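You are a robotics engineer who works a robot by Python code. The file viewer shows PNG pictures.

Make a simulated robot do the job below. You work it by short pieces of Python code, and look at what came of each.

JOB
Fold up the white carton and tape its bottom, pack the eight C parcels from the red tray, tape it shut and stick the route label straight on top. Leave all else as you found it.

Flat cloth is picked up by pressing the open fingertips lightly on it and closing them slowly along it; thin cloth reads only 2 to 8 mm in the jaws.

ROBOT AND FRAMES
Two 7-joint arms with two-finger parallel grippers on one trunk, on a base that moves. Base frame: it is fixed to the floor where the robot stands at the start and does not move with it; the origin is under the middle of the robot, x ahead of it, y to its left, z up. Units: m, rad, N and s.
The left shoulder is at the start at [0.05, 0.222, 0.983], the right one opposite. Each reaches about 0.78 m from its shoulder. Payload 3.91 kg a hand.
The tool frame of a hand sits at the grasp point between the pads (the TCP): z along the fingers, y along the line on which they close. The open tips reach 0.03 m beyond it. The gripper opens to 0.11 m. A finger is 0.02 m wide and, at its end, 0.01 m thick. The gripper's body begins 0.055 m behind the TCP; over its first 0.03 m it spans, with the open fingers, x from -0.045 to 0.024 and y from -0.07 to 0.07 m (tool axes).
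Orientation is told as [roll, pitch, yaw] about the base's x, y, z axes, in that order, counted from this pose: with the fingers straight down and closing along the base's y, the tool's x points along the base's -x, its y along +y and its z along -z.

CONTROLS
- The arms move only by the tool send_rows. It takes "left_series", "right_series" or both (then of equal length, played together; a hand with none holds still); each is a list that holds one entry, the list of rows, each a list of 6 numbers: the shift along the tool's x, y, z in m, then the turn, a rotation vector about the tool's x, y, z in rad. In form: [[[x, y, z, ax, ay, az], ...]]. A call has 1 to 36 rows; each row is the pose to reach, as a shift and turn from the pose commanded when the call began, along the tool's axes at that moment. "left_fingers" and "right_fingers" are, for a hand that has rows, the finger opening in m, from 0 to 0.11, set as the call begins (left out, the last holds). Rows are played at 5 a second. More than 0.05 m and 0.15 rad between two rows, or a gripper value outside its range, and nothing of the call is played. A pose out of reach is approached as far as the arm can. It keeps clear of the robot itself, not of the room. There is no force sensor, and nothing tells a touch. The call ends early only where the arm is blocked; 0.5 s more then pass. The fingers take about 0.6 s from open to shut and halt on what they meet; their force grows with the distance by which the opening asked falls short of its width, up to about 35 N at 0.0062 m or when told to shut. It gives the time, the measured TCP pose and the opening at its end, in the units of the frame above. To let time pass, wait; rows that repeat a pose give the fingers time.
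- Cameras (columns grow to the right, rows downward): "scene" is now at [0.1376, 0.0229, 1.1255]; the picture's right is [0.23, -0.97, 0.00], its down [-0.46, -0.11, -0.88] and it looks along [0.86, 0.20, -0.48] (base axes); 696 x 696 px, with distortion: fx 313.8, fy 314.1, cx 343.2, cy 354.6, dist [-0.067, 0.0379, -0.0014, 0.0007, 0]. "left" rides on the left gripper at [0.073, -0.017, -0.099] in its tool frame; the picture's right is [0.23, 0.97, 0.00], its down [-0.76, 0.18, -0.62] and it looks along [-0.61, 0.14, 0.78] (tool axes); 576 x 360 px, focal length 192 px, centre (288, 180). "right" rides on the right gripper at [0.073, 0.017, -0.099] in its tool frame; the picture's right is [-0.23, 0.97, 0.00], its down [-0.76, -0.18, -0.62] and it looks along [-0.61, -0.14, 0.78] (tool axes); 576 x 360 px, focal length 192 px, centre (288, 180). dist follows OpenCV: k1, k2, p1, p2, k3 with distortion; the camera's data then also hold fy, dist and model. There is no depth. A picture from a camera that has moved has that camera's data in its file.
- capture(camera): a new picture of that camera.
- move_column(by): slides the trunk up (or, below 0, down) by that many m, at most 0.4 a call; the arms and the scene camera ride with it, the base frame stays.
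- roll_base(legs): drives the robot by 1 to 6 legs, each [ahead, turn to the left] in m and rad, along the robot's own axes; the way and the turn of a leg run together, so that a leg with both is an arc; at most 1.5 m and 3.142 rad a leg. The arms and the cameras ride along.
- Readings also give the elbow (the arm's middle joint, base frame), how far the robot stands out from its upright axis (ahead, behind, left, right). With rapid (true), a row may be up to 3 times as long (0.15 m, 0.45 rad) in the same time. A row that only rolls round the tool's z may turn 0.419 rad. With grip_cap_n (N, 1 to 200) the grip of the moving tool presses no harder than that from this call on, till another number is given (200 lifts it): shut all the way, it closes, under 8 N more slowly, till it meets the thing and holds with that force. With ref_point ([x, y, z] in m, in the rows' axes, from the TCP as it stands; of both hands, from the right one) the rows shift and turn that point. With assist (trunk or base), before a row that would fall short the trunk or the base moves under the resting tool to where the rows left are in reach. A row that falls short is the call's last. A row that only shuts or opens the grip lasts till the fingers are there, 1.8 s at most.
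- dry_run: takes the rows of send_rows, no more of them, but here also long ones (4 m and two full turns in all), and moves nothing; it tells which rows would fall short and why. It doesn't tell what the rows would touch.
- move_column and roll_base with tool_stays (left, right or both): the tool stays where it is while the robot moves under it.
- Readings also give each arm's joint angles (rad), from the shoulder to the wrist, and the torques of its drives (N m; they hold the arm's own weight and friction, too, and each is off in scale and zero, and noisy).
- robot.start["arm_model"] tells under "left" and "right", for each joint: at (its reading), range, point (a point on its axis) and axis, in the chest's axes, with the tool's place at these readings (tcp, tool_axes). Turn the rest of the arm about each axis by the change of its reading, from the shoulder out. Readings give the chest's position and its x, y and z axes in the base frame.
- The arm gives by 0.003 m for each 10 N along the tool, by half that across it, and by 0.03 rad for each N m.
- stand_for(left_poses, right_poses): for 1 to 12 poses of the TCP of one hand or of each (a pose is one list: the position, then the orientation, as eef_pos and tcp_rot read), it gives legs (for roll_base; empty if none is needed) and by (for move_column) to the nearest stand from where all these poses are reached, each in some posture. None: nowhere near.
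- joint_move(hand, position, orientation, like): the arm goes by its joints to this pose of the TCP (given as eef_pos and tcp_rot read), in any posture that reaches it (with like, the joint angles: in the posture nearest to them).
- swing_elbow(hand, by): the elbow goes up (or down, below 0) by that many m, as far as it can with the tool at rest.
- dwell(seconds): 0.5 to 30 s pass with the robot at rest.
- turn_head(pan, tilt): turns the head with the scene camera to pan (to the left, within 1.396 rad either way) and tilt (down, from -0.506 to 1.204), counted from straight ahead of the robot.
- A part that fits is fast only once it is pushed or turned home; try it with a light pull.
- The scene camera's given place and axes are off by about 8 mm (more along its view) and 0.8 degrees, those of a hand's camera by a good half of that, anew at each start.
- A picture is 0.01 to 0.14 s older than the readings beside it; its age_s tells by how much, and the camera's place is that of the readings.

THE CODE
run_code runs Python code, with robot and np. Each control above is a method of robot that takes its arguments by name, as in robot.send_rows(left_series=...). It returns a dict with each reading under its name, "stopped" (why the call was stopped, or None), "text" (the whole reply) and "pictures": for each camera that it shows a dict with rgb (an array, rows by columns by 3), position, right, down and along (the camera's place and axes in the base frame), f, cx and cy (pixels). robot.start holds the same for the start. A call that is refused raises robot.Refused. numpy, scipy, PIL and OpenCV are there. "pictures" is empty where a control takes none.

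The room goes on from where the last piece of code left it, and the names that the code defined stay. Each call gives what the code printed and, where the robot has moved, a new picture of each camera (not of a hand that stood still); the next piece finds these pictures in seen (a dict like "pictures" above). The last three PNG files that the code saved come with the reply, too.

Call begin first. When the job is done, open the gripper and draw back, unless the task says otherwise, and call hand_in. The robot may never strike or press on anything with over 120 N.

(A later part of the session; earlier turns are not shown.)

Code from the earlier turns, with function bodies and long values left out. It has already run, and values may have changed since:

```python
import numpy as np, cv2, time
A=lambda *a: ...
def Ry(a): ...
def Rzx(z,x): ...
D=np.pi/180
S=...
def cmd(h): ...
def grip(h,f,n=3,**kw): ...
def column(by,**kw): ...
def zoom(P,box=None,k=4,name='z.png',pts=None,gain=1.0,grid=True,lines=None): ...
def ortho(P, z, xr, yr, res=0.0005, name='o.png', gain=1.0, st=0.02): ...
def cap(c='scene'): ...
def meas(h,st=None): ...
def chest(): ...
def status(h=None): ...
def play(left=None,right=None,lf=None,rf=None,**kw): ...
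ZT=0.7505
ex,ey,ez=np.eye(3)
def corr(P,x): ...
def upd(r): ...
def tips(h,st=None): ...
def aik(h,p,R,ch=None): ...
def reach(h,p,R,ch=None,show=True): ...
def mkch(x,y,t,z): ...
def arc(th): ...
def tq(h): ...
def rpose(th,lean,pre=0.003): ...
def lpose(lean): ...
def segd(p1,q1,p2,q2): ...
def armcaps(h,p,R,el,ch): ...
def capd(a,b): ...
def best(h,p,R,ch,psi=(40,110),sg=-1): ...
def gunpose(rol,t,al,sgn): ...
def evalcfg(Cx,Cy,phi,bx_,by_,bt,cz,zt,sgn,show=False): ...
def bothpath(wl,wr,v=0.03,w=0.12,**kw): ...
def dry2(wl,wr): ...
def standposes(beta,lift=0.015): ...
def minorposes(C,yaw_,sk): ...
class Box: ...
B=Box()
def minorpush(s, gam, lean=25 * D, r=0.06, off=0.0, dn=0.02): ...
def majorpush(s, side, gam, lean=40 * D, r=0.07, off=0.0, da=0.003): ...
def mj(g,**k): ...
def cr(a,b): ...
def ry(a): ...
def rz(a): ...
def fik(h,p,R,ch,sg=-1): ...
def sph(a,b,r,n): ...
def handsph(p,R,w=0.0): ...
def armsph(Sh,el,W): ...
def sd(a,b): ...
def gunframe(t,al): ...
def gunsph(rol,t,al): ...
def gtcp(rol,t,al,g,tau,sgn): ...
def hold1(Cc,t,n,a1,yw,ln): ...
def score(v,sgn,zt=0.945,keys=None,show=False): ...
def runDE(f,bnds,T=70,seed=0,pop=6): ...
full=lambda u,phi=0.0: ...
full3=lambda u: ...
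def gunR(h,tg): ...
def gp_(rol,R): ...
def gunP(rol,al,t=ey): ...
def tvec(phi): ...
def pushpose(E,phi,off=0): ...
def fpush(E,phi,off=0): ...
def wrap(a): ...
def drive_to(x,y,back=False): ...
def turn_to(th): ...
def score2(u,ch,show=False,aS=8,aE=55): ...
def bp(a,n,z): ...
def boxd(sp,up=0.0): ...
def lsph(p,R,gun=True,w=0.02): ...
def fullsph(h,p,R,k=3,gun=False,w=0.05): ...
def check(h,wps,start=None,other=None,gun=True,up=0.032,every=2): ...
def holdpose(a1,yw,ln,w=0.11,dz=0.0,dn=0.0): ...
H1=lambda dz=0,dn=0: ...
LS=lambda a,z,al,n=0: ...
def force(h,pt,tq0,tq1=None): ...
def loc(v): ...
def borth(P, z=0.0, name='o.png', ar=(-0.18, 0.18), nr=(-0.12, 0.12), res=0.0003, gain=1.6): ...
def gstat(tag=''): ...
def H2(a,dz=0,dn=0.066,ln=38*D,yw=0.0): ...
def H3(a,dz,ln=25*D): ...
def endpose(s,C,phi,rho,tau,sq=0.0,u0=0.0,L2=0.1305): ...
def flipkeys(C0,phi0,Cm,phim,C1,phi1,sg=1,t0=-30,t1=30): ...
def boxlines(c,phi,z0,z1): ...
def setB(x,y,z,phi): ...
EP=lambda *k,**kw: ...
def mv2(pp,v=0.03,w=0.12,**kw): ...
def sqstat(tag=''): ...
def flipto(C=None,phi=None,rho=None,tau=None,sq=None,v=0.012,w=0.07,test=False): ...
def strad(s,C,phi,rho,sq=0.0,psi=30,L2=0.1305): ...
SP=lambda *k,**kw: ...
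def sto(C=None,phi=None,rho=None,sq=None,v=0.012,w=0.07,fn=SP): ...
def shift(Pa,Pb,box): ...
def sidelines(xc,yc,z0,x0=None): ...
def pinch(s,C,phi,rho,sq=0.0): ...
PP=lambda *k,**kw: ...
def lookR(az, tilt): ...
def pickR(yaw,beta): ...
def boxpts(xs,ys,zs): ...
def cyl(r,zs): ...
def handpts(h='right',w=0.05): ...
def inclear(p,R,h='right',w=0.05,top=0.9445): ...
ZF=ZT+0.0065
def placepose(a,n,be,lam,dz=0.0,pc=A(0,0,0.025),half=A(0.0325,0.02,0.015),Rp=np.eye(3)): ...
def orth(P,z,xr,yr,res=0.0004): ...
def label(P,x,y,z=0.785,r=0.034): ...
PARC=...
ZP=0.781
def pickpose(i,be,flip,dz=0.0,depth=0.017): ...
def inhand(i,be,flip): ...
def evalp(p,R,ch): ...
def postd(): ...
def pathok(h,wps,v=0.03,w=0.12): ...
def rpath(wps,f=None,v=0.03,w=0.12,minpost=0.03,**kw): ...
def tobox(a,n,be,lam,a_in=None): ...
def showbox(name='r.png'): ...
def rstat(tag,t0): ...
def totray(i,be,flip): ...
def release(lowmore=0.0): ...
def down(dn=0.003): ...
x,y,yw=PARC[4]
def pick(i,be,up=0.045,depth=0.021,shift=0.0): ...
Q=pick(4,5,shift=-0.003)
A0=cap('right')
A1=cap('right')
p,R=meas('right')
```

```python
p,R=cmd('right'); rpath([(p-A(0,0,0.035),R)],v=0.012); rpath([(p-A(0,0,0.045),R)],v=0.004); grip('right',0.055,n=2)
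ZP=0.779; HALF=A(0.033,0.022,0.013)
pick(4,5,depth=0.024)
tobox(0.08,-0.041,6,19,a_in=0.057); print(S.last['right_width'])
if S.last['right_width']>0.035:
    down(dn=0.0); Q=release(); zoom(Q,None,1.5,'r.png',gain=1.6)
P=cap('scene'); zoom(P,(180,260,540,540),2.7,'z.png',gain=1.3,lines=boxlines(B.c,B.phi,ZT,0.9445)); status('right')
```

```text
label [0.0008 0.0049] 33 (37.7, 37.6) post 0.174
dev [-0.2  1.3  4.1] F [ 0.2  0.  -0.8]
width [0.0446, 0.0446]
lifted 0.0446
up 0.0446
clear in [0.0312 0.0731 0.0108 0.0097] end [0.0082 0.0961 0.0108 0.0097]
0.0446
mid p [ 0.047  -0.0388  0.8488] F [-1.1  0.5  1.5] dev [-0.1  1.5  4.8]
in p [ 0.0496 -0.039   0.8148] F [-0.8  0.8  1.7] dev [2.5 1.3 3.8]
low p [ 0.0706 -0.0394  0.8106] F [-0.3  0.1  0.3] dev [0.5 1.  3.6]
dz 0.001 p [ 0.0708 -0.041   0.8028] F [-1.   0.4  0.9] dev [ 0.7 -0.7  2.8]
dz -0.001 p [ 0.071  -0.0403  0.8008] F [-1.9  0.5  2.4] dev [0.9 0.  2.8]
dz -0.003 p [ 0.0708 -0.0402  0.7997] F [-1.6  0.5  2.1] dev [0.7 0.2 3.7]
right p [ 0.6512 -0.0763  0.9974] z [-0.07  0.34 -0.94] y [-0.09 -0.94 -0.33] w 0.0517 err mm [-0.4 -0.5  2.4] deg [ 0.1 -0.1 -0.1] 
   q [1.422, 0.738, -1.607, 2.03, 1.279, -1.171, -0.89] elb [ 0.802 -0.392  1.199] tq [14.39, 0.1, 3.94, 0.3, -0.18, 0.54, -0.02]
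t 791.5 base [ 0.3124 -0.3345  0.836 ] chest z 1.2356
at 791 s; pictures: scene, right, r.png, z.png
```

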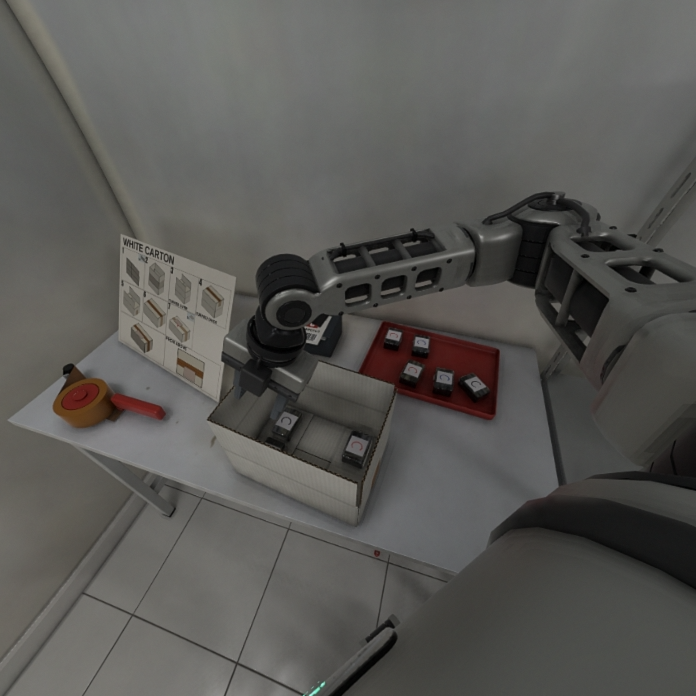

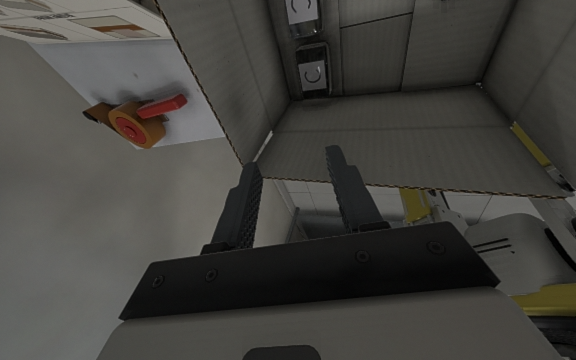

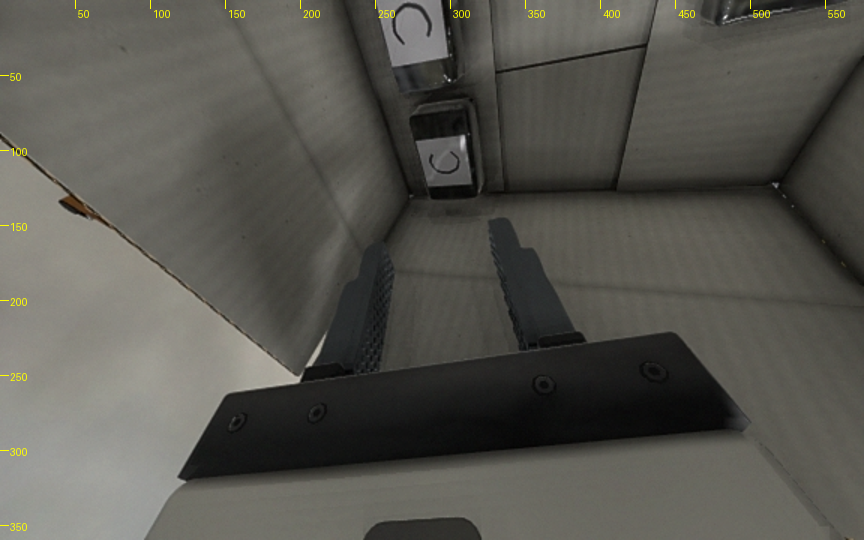

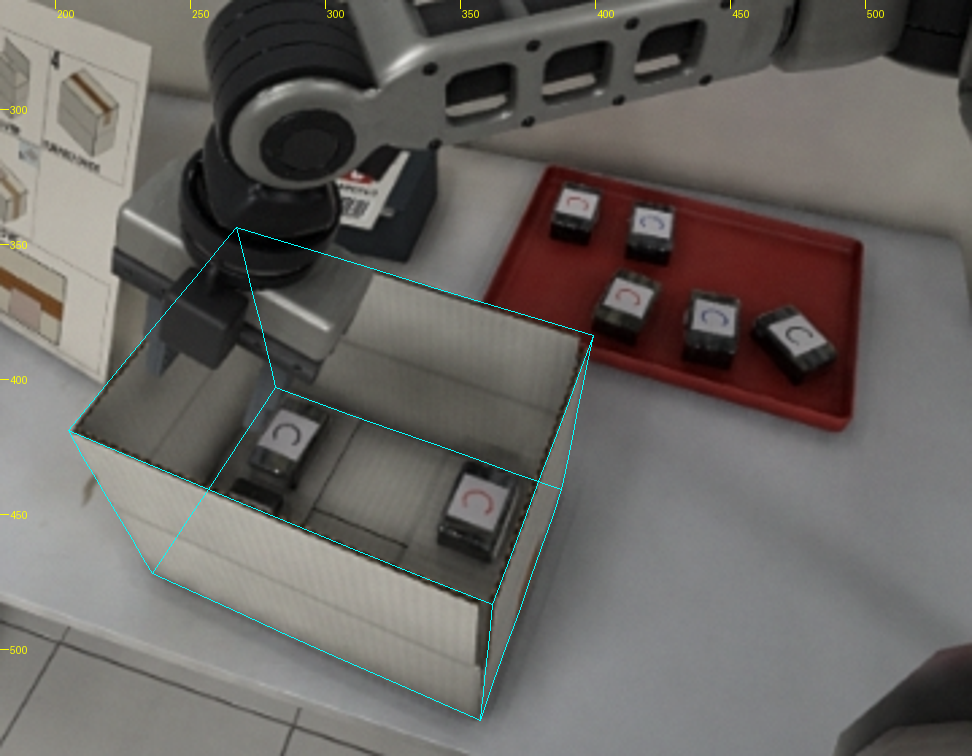

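```python
totray(5,6,True); pick(5,6,depth=0.024)
tobox(-0.08,-0.041,6,19,a_in=-0.055); print(S.last['right_width'])
if S.last['right_width']>0.035:
    down(dn=0.0); Q=release(); zoom(Q,None,1.5,'r.png',gain=1.6)
P=cap('scene'); zoom(P,(180,260,540,540),2.7,'z.png',gain=1.3,lines=boxlines(B.c,B.phi,ZT,0.9445)); status('right')
```

```text
label [ 0.0036 -0.0007] -11 (37.6, 37.7) post 0.117
dev [1.1 0.8 2.7] F [ 0.9  0.3 -1.5]
width [0.0468, 0.0468]
lifted 0.0468
up 0.0468
clear in [0.0679 0.0306 0.0109 0.0095] end [0.0929 0.0056 0.0109 0.0095]
0.0468
mid p [-0.0473 -0.04    0.8459] F [ 0.2 -0.3  0.8] dev [0.4 0.5 3.2]
in p [-0.0467 -0.0402  0.8119] F [ 0.6 -0.1  0.9] dev [1.  0.2 2.2]
low p [-0.0731 -0.0423  0.8081] F [1.3 0.3 1. ] dev [-0.4 -1.9  2.4]
dz 0.001 p [-0.0718 -0.0415  0.8015] F [-0.4  0.1  1.1] dev [ 0.9 -1.   2.8]
dz -0.001 p [-0.0721 -0.0414  0.7997] F [-0.4  0.2  1.2] dev [ 0.6 -0.9  3. ]
dz -0.003 p [-0.0729 -0.0425  0.7976] F [ 0.3 -0.5  1.1] dev [-0.2 -2.1  2.9]
right p [ 0.6381 -0.1667  0.9961] z [-0.13 -0.31 -0.94] y [-0.09 -0.94  0.33] w 0.0547 err mm [-3.9  3.4  1.1] deg [-0.1 -0.3  0.2] 
   q [1.482, 0.639, -1.642, 1.913, 1.744, -1.681, -0.904] elb [ 0.797 -0.363  1.202] tq [14.89, 0.61, 3.55, 0.08, 0.19, -0.15, -0.01]
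t 823.9 base [ 0.3124 -0.3344  0.836 ] chest z 1.2267
at 824 s; pictures: scene, right, r.png, z.png
```

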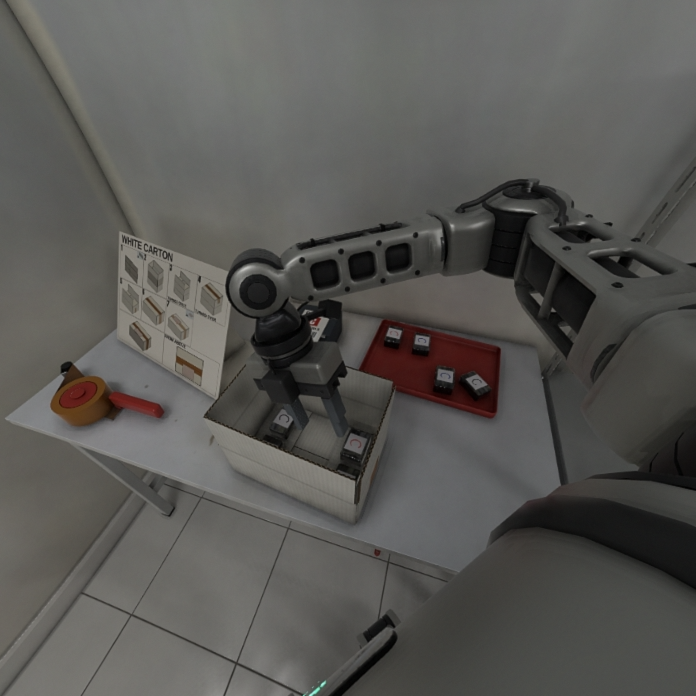

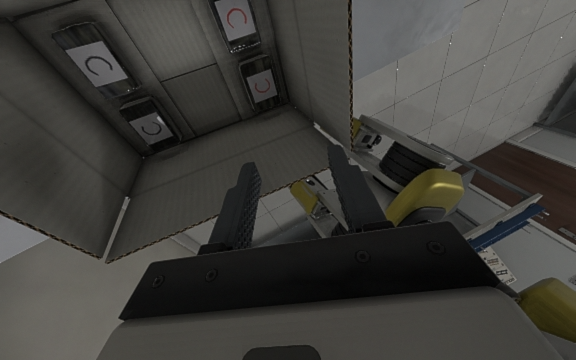

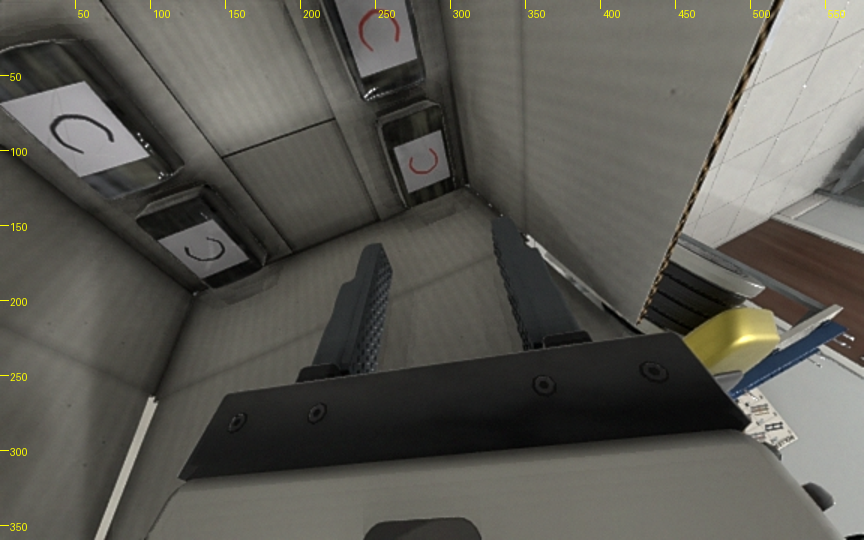

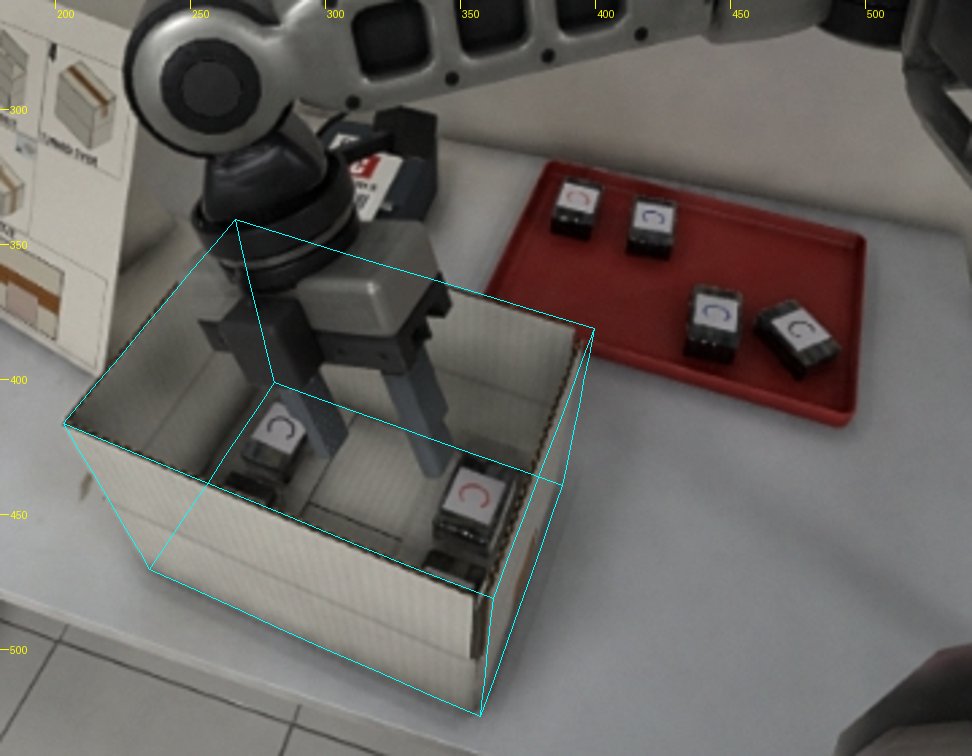

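```python
R=Rzx(-ez,B.n)@Ry(12*D); p=bp(0,-0.005,0); p[2]=1.0
rpath([(p,R)],f=0.11); play(right=[cmd('right')]); Q=cap('right')
def floorview(Q,name='o.png',z=0.783): return borth(Q,z-B.c[2],name,ar=(-0.15,0.15),nr=(-0.11,0.11),res=0.0003,gain=2.0)
floorview(Q); zoom(Q,None,1.7,'r.png',lines=boxlines(B.c,B.phi,ZF,0.9445),gain=1.6)
for a,n in((0.08,0.04),(0.08,-0.04),(-0.08,0.04),(-0.08,-0.04)):
    X=bp(a,n,0); c,an,sz=label(Q,X[0],X[1],z=0.783,r=0.028); print(np.round(loc(c-B.c)[:2],4),round(an),sz)
```

```text
[0.0841 0.0379] -7 (36.9, 37.0)
[ 0.082  -0.0431] -5 (37.6, 37.1)
[-0.0789  0.0395] -6 (37.3, 37.3)
[-0.0846 -0.0411] -5 (37.2, 37.0)
at 825 s; pictures: scene, right, o.png, r.png
```

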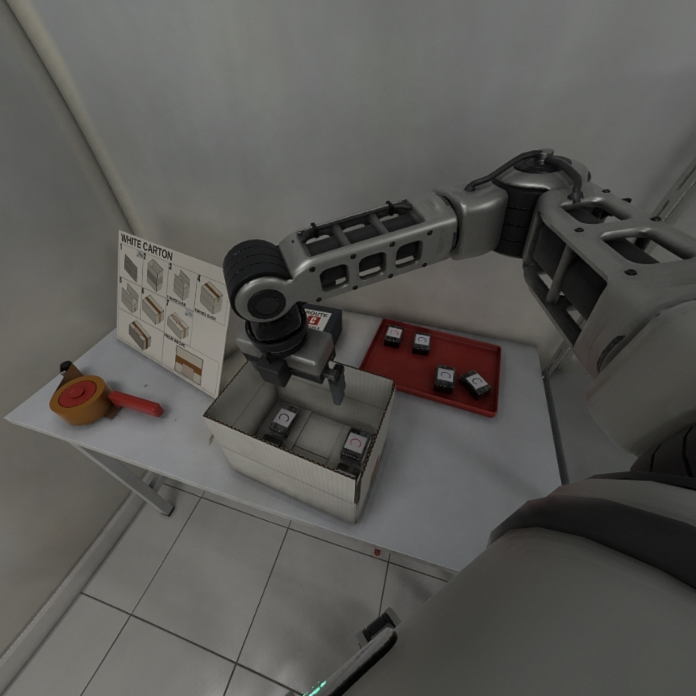

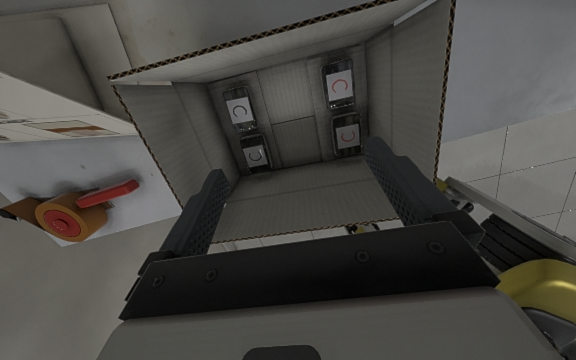

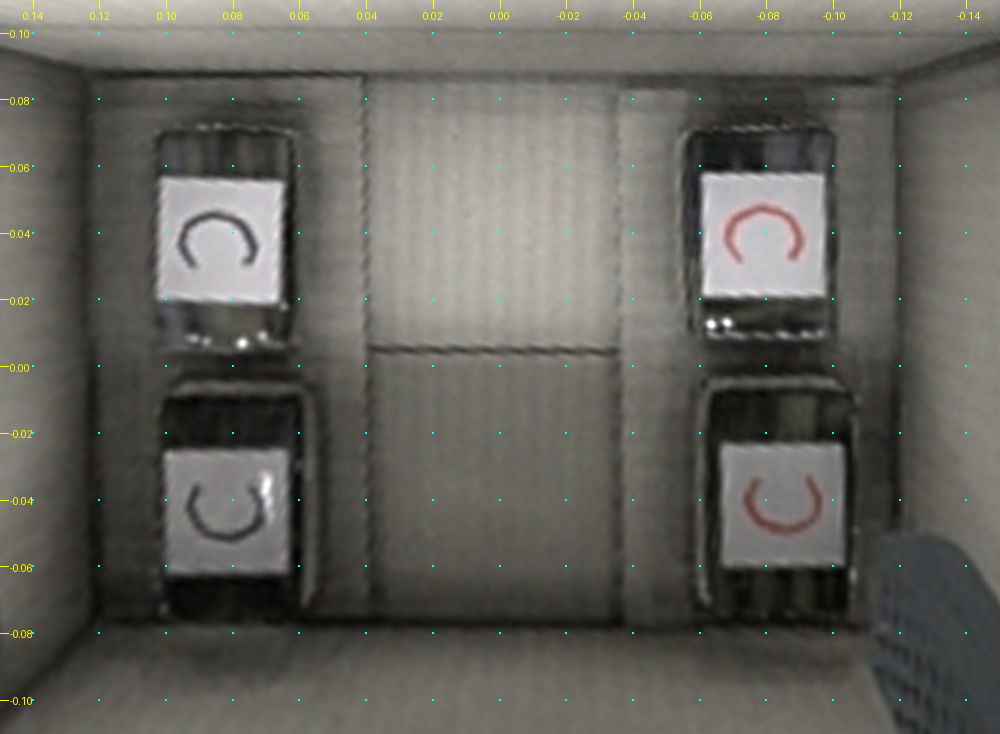

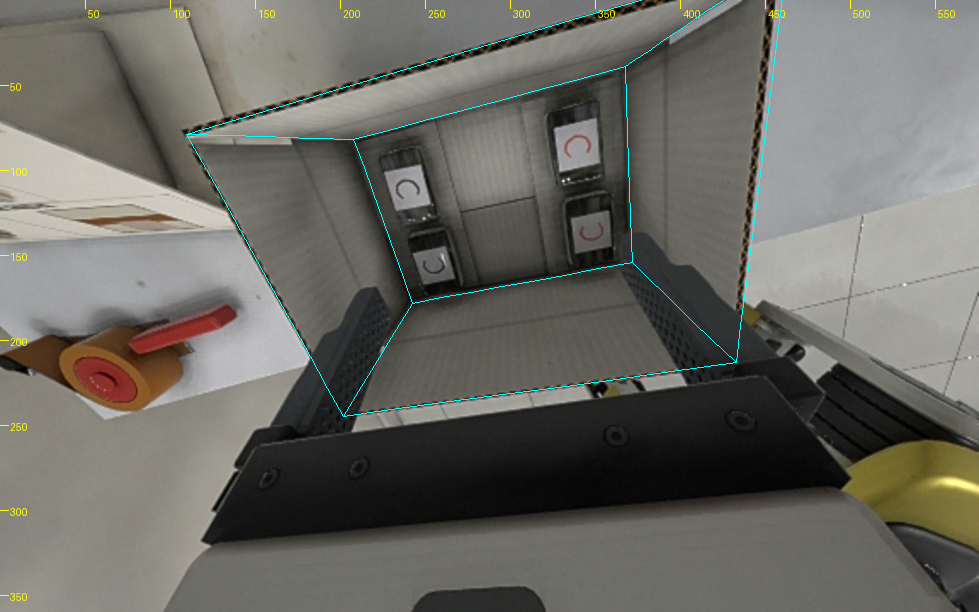

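```python
B.c=B.c+0.002*B.t
def down2(dn=0.0,pivot=True):
    p,R,pin,top=S.pl; o=dn*B.n*np.sign((p-B.c)@B.n); pc,Rp=S.held
    zl=ZF-0.001+HALF[2]-(R@pc)[2]      # TCP height with the parcel flat
    rpath([(top+o,R),(A(pin[0],pin[1],0.89)+o,R)],v=0.02)
    t0=tq('right')
    rpath([(pin+o+A(0,0,0.045),R)],v=0.01); F=rstat('mid',t0)
    if F[2]>5: raise RuntimeError('contact')
    rpath([(pin+o*0.5+A(0,0,0.02),R)],v=0.008); F=rstat('in',t0)
    if F[2]>5: raise RuntimeError('contact')
    rpath([(pin+A(0,0,0.0),R)],v=0.005); F=rstat('in2',t0)
    if F[2]>6: raise RuntimeError('contact')
    t0=tq('right'); z=p[2]
    while z>zl-0.002:
        z=max(z-0.003,zl-0.003); rpath([(A(pin[0],pin[1],z),R)],v=0.004); F=rstat('z %.4f/%.4f'%(z,zl),t0)
        if F[2]>6: break
    if np.linalg.norm(p-pin)>0.002:
        rpath([(A(pin[0],pin[1],z+0.003),R),(A(p[0],p[1],z+0.003),R)],v=0.006); rstat('slid',t0); rpath([(A(p[0],p[1],z+0.001),R)],v=0.004)
def release2():
    p,R,pin,top=S.pl; pc=cmd('right')[0]; wd=S.last['right_width']
    grip('right',wd+0.004,n=3)
    q=pc-0.03*R[:,2]; rpath([(q,R)],v=0.006)
    q2=A(pin[0],pin[1],q[2]+0.015)
    rpath([(q2,R),(A(q2[0],q2[1],0.90),R)],v=0.015,f=0.09); Q=cap('right')
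    rpath([(A(q2[0],q2[1],0.995),R)],v=0.025)
    return Q
totray(6,-10,True); pick(6,-10,depth=0.023,up=0.04)
tobox(0.041,-0.037,3,0,a_in=0.005); print(S.last['right_width'])
if S.last['right_width']>0.035:
    down2(); PR=cap('right'); zoom(PR,None,1.5,'r0.png',gain=1.8); Q=release2(); floorview(Q)
P=cap('scene'); zoom(P,(180,260,540,540),2.7,'z.png',gain=1.3,lines=boxlines(B.c,B.phi,ZT,0.9445)); status('right')
```

```text
label [0.0022 0.001 ] 0 (38.0, 38.0) post 0.095
dev [2.8 2.5 2.1] F [-0.4  0.1  1.3]
width [0.047, 0.047]
lifted 0.047
up 0.047
clear in [0.0531 0.0619 0.0147 0.0093] end [0.0171 0.0979 0.0147 0.0093]
0.047
mid p [ 0.0038 -0.0375  0.8491] F [-0.1  0.7  1.5] dev [-0.6  0.1  3.7]
in p [ 0.0067 -0.0382  0.8239] F [-0.1  0.9  1.5] dev [ 2.2 -0.6  3.5]
in2 p [ 0.0043 -0.0376  0.8033] F [0.1 0.7 1.9] dev [-0.1 -0.   2.9]
z 0.7974/0.7923 p [ 0.0051 -0.0376  0.7995] F [ 0.1  0.  -0.9] dev [0.7 0.  2.1]
z 0.7944/0.7923 p [ 0.0041 -0.0367  0.7949] F [-0.4  0.1 -0.2] dev [-0.3  0.9  0.5]
z 0.7914/0.7923 p [ 0.0053 -0.0375  0.7935] F [-1.  -0.4  2.8] dev [0.8 0.1 2.1]
z 0.7893/0.7923 p [ 0.005  -0.0372  0.7915] F [-0.2 -0.3  3. ] dev [0.6 0.4 2.2]
slid p [ 0.0425 -0.0368  0.7954] F [-0.3 -0.4 -1.8] dev [2.1 0.8 3.1]
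right p [ 0.6566 -0.1162  0.9979] z [-0.05  0.01 -1.  ] y [-0.1 -1.  -0. ] w 0.0895 err mm [3.4 0.6 2.9] deg [ 0.2 -0.2  0.1] 
   q [1.518, 0.674, -1.625, 1.955, 1.538, -1.473, -0.923] elb [ 0.801 -0.371  1.208] tq [14.93, 0.62, 3.89, 0.27, -0.02, 0.11, 0.06]
t 858.6 base [ 0.3124 -0.3344  0.836 ] chest z 1.2209
at 859 s; pictures: scene, right, r0.png, o.png, z.png
```

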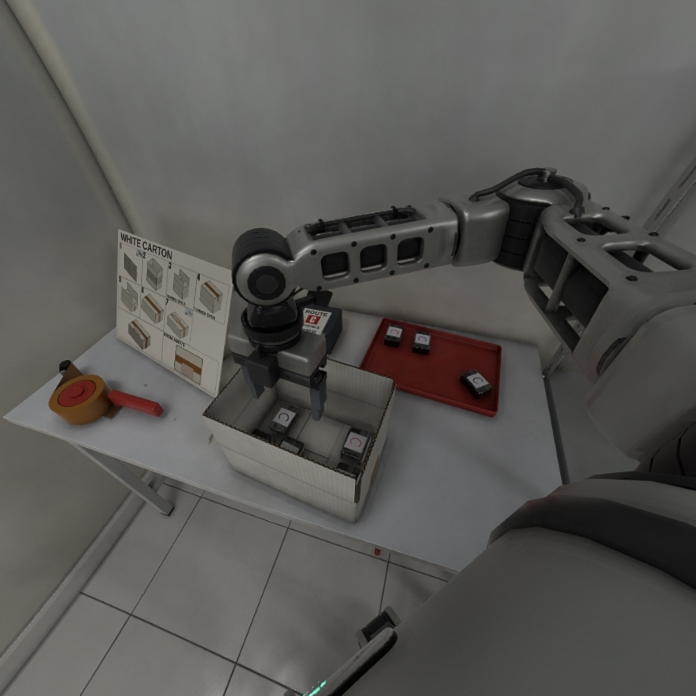

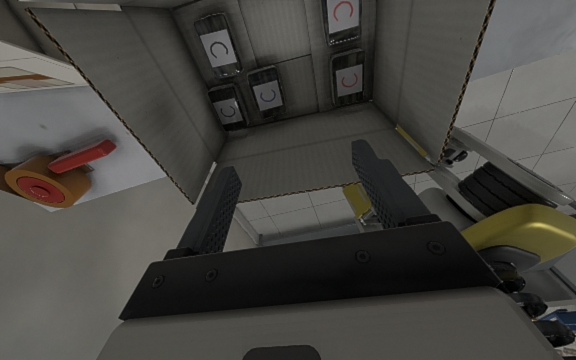

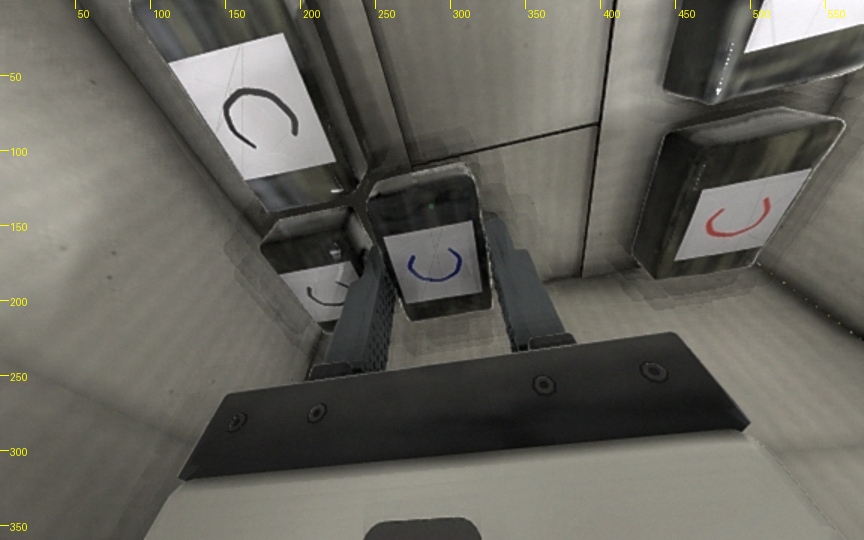

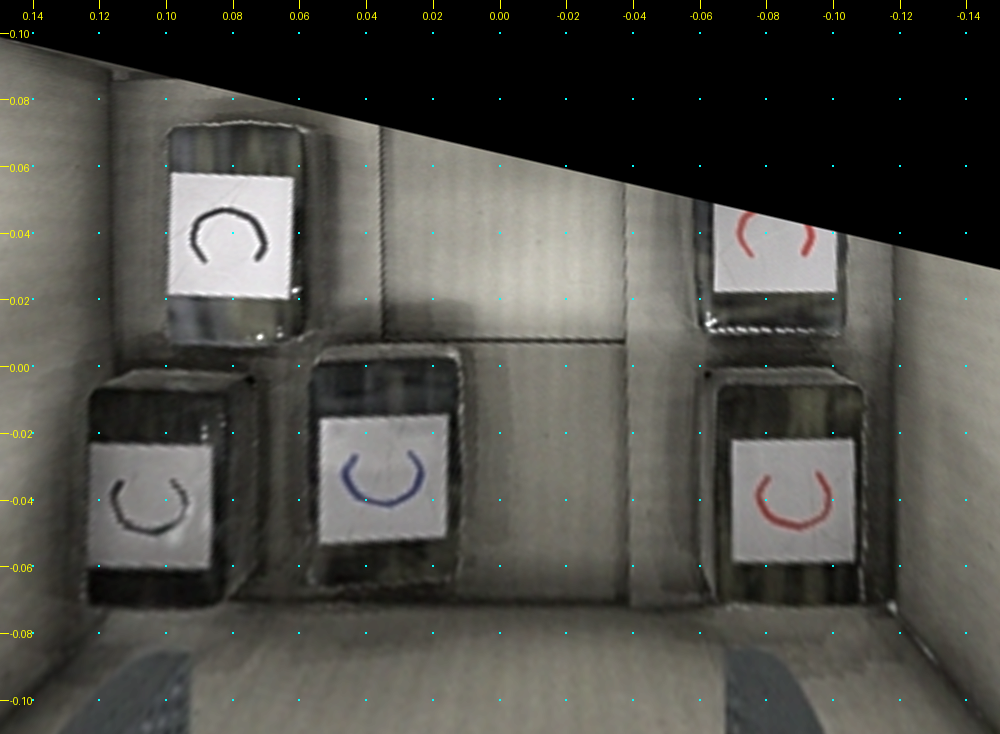

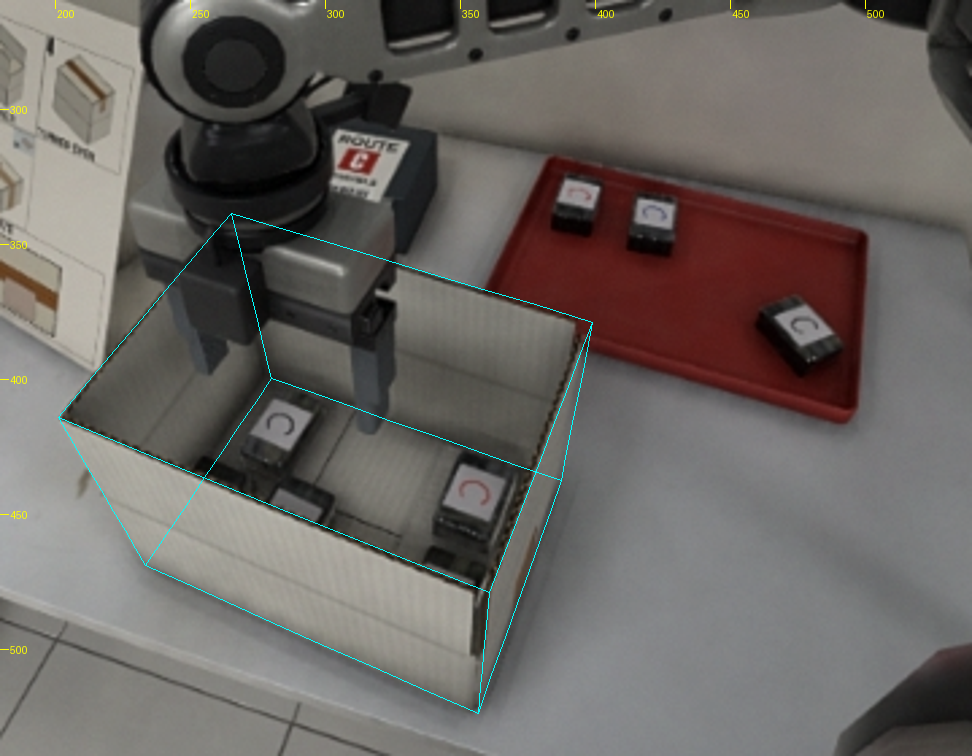

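```python
column(1.24-chest()[0][2])
rpath([(A(0.76,-0.14,1.0),pickR(140,0)),(A(0.87,-0.20,0.995),pickR(85,0)),(A(0.96,-0.28,0.90),pickR(50,-10)),(A(0.965,-0.36,0.85),pickR(41,-19))],v=0.035,w=0.14,f=0.055)
print(postd())
pick(7,-19,depth=0.021,up=0.035); print(postd())
rpath([(A(0.965,-0.36,0.85),pickR(41,-19)),(A(0.96,-0.30,0.90),pickR(45,-10))])
tobox(-0.026,-0.038,3,0,a_in=-0.026); print(S.last['right_width'])
PR=showbox()
```

```text
0.146
label [0.0012 0.0001] 39 (37.6, 37.6) post 0.11
dev [ 0.4 -0.   0.5] F [0.  0.3 0.6]
width [0.045, 0.045]
lifted 0.045
up 0.045
0.112
clear in [0.0831 0.0319 0.0152 0.0088] end [0.0831 0.0319 0.0152 0.0088]
0.045
at 876 s; pictures: scene, right, left, r.png
```

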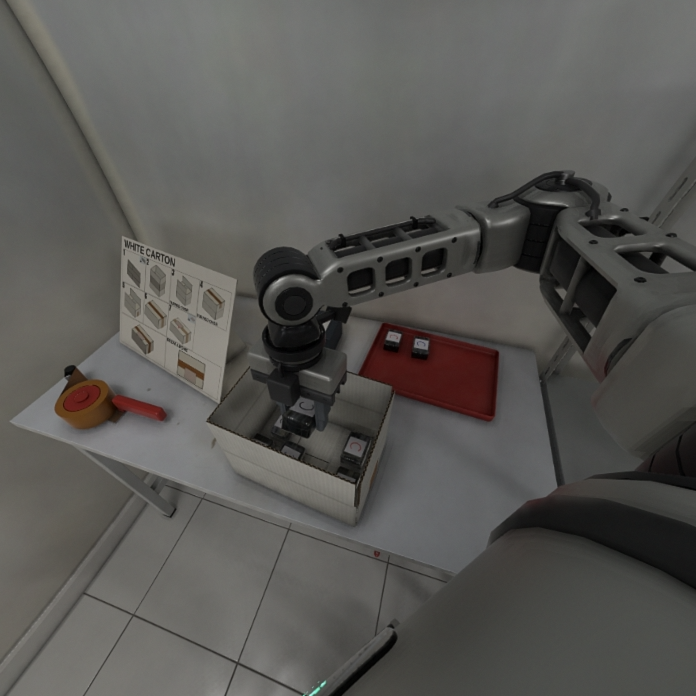

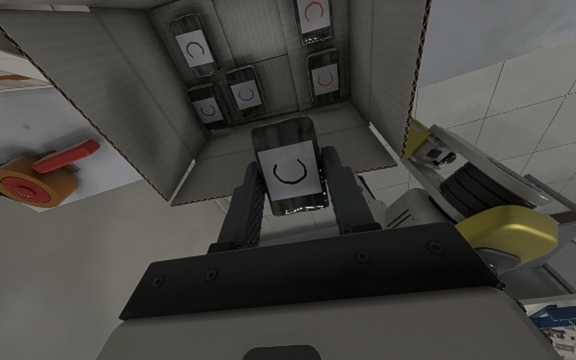

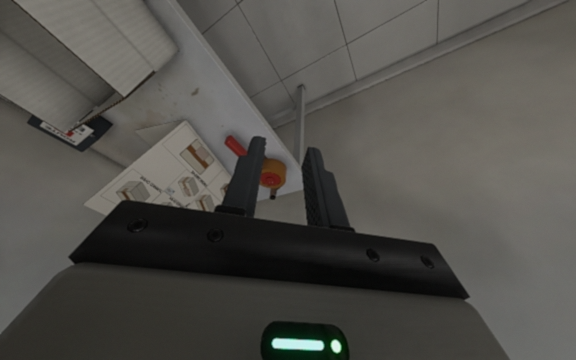

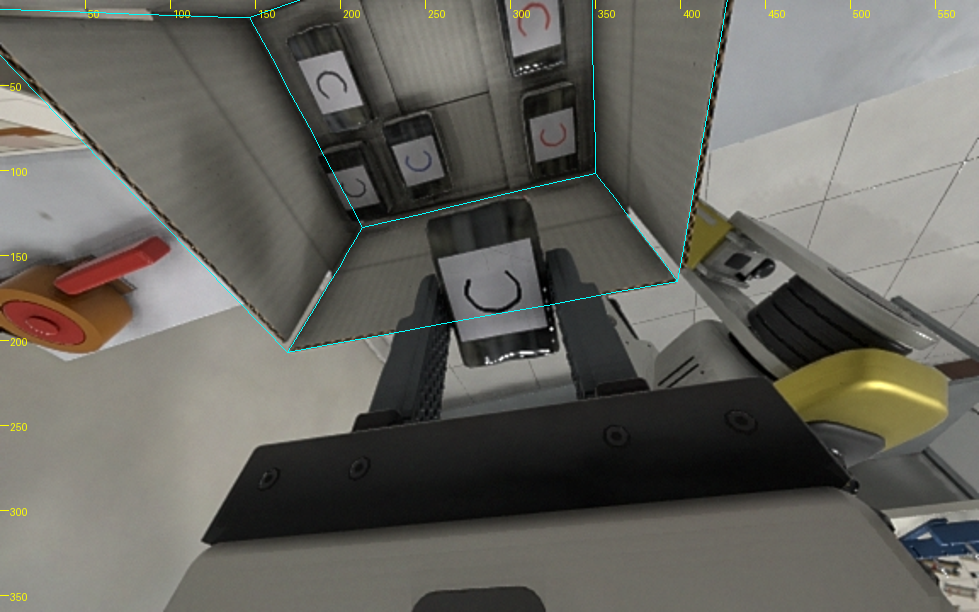

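```python
down2(); PR=cap('right'); zoom(PR,None,1.5,'r0.png',gain=1.8); Q=release2(); floorview(Q)
P=cap('scene'); zoom(P,(180,260,540,540),2.7,'z.png',gain=1.3,lines=boxlines(B.c,B.phi,ZT,0.9445)); status('right')
```

```text
mid p [-0.0271 -0.0377  0.8517] F [-0.1 -0.   0.1] dev [-1.5  0.4  1.6]
in p [-0.0268 -0.0372  0.8254] F [ 0.6 -0.1 -0.6] dev [-1.2  1.   0.3]
in2 p [-0.0273 -0.0386  0.8054] F [ 0.5  0.1 -0.4] dev [-1.8 -0.4  0.3]
z 0.8021/0.7927 p [-0.0262 -0.0387  0.8046] F [-0.4 -0.   3.1] dev [-0.6 -0.5  2.5]
z 0.7991/0.7927 p [-0.0261 -0.0388  0.8015] F [-0.6 -1.   5. ] dev [-0.5 -0.7  2.4]
z 0.7961/0.7927 p [-0.0258 -0.0386  0.799 ] F [-0.5 -0.8  4.7] dev [-0.3 -0.4  2.9]
z 0.7931/0.7927 p [-0.0275 -0.0395  0.7952] F [-0.1 -0.6  4.4] dev [-2.  -1.3  2.1]
z 0.7901/0.7927 p [-0.028  -0.0368  0.7928] F [-0.4 -0.6  4.3] dev [-2.4  1.4  2.7]
right p [ 0.6499 -0.1483  0.9971] z [-0.05  0.   -1.  ] y [-0.1 -1.   0. ] w 0.0901 err mm [ 0.2 -1.6  2.1] deg [-0.2  0.2  0. ] 
   q [1.491, 0.75, -1.669, 2.072, 1.491, -1.435, -0.881] elb [ 0.805 -0.398  1.221] tq [13.88, -0.31, 3.71, 0.12, 0.01, 0.07, -0.01]
t 890.5 base [ 0.3124 -0.3344  0.836 ] chest z 1.2394
at 890 s; pictures: scene, right, r0.png, o.png, z.png
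```

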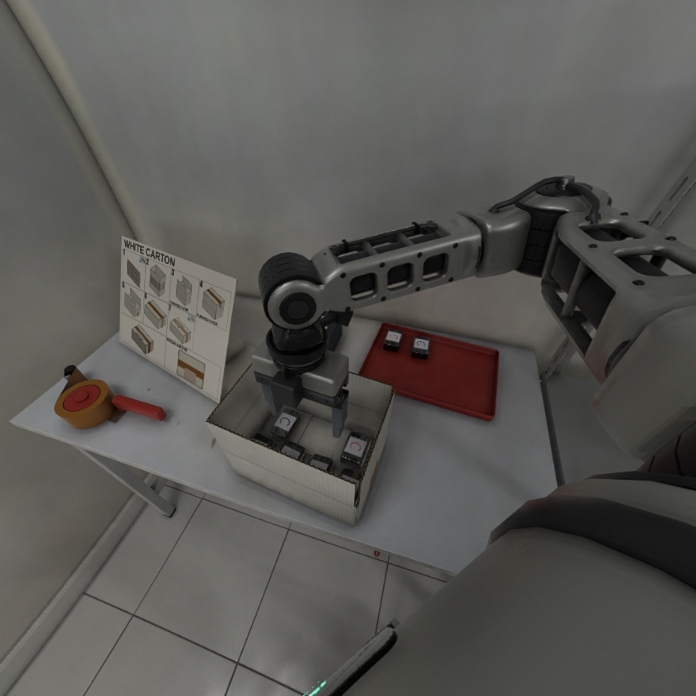

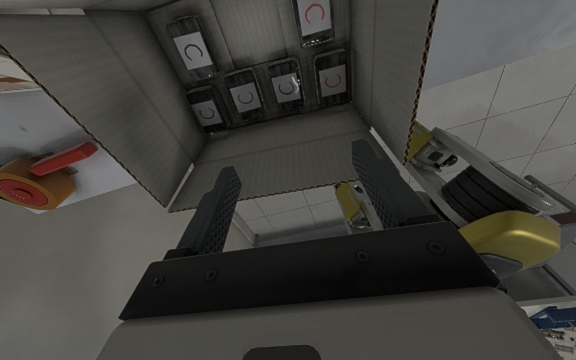

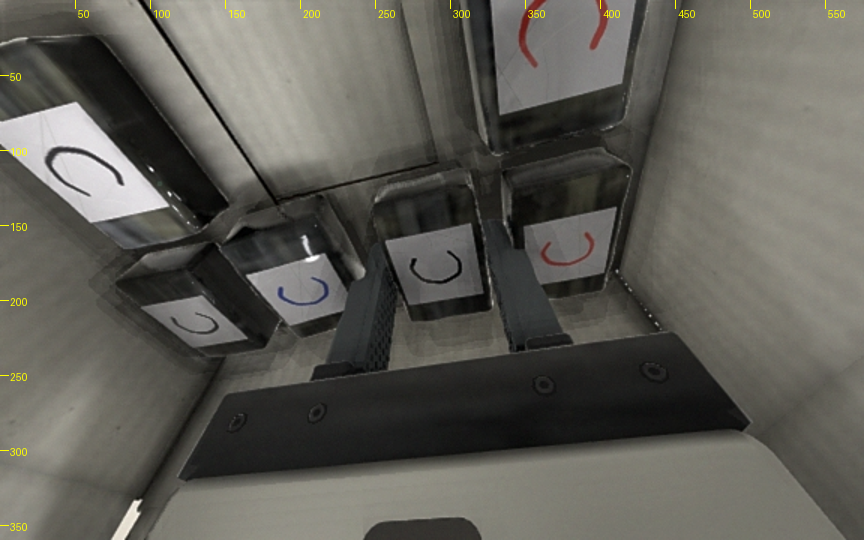

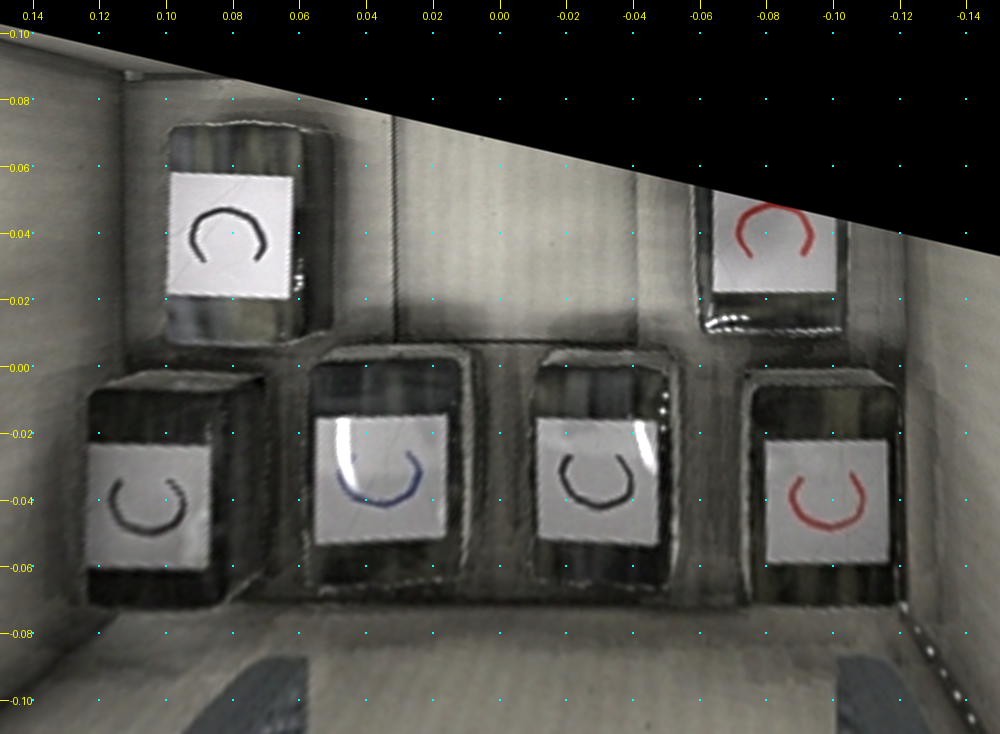

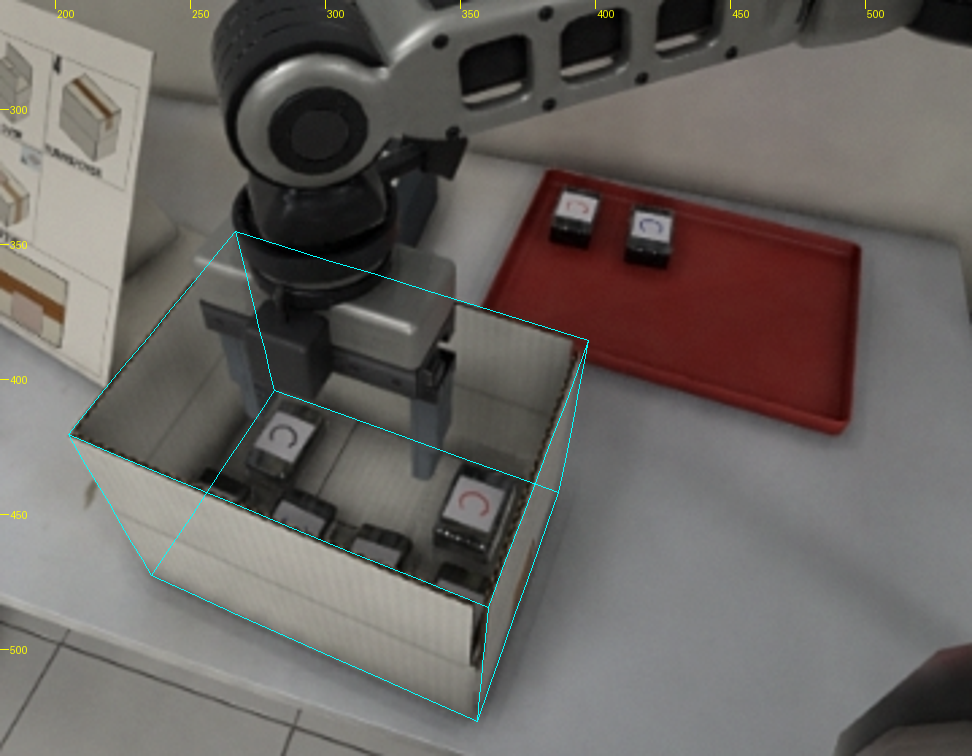

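```python
def release2():
    p,R,pin,top=S.pl; pc=cmd('right')[0]; wd=S.last['right_width']
    grip('right',wd+0.004,n=3)
    q=pc-0.03*R[:,2]; rpath([(q,R)],v=0.006)
    q2=A(pin[0],pin[1],q[2]+0.015)
    rpath([(q2,R),(A(q2[0],q2[1],0.90),R)],v=0.015); grip('right',0.09,n=2); Q=cap('right')
    rpath([(A(q2[0],q2[1],0.995),R)],v=0.025)
    return Q
rpath([(A(0.76,-0.14,1.0),pickR(140,0)),(A(0.87,-0.20,0.995),pickR(85,0)),(A(0.98,-0.27,0.95),pickR(10,10))],v=0.035,w=0.14,f=0.055)
column(-0.055)
pick(1,13,depth=0.023)
rpath([(A(1.02,-0.29,0.87),pickR(0,10))]); column(1.24-chest()[0][2])
tobox(0.039,0.045,8,0,a_in=0.002); print(S.last['right_width'])
if S.last['right_width']>0.035:
    down2(); PR=cap('right'); zoom(PR,None,1.5,'r0.png',gain=1.8); Q=release2(); floorview(Q)
P=cap('scene'); zoom(P,(180,260,540,540),2.7,'z.png',gain=1.3,lines=boxlines(B.c,B.phi,ZT,0.9445)); status('right')
```

```text
label [0.0021 0.001 ] 1 (37.6, 37.1) post 0.149
dev [ 0.3 -0.2 -0. ] F [-0.1 -0.3  2.3]
width [0.0462, 0.0462]
lifted 0.0462
up 0.0462
clear in [0.0549 0.0601 0.0099 0.0085] end [0.0179 0.0971 0.0099 0.0085]
0.0462
mid p [0.0055 0.0428 0.8392] F [-1.  -0.2  2.8] dev [2.9 0.6 0.9]
in p [0.0048 0.0426 0.8119] F [-0.6  0.2  1.9] dev [ 2.2  0.4 -1.4]
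in2 p [0.0045 0.0425 0.7938] F [-1.2  0.2  3.4] dev [2.  0.3 0.5]
z 0.7903/0.7895 p [0.004  0.0423 0.7906] F [ 0.7  0.4 -0.7] dev [1.4 0.  0.3]
z 0.7873/0.7895 p [0.0026 0.0428 0.7877] F [ 0.4  0.  -0.2] dev [0.1 0.6 0.4]
slid p [0.0424 0.0425 0.7918] F [ 1.3  0.3 -3.7] dev [2.8 0.2 1.5]
right p [ 0.7311 -0.1261  0.9936] z [ 0.14 -0.01 -0.99] y [0.1 1.  0. ] w 0.0904 err mm [-1.3  0.6 -1.4] deg [ 0.2 -0.   0.2] 
   q [1.471, 0.745, -1.623, 1.894, 1.342, -1.548, 2.098] elb [ 0.804 -0.395  1.209] tq [15.1, -0.2, 3.89, 0.1, -0.24, 0.12, 0.03]
t 925.0 base [ 0.3124 -0.3344  0.836 ] chest z 1.234
at 925 s; pictures: scene, right, r0.png, o.png, z.png
```

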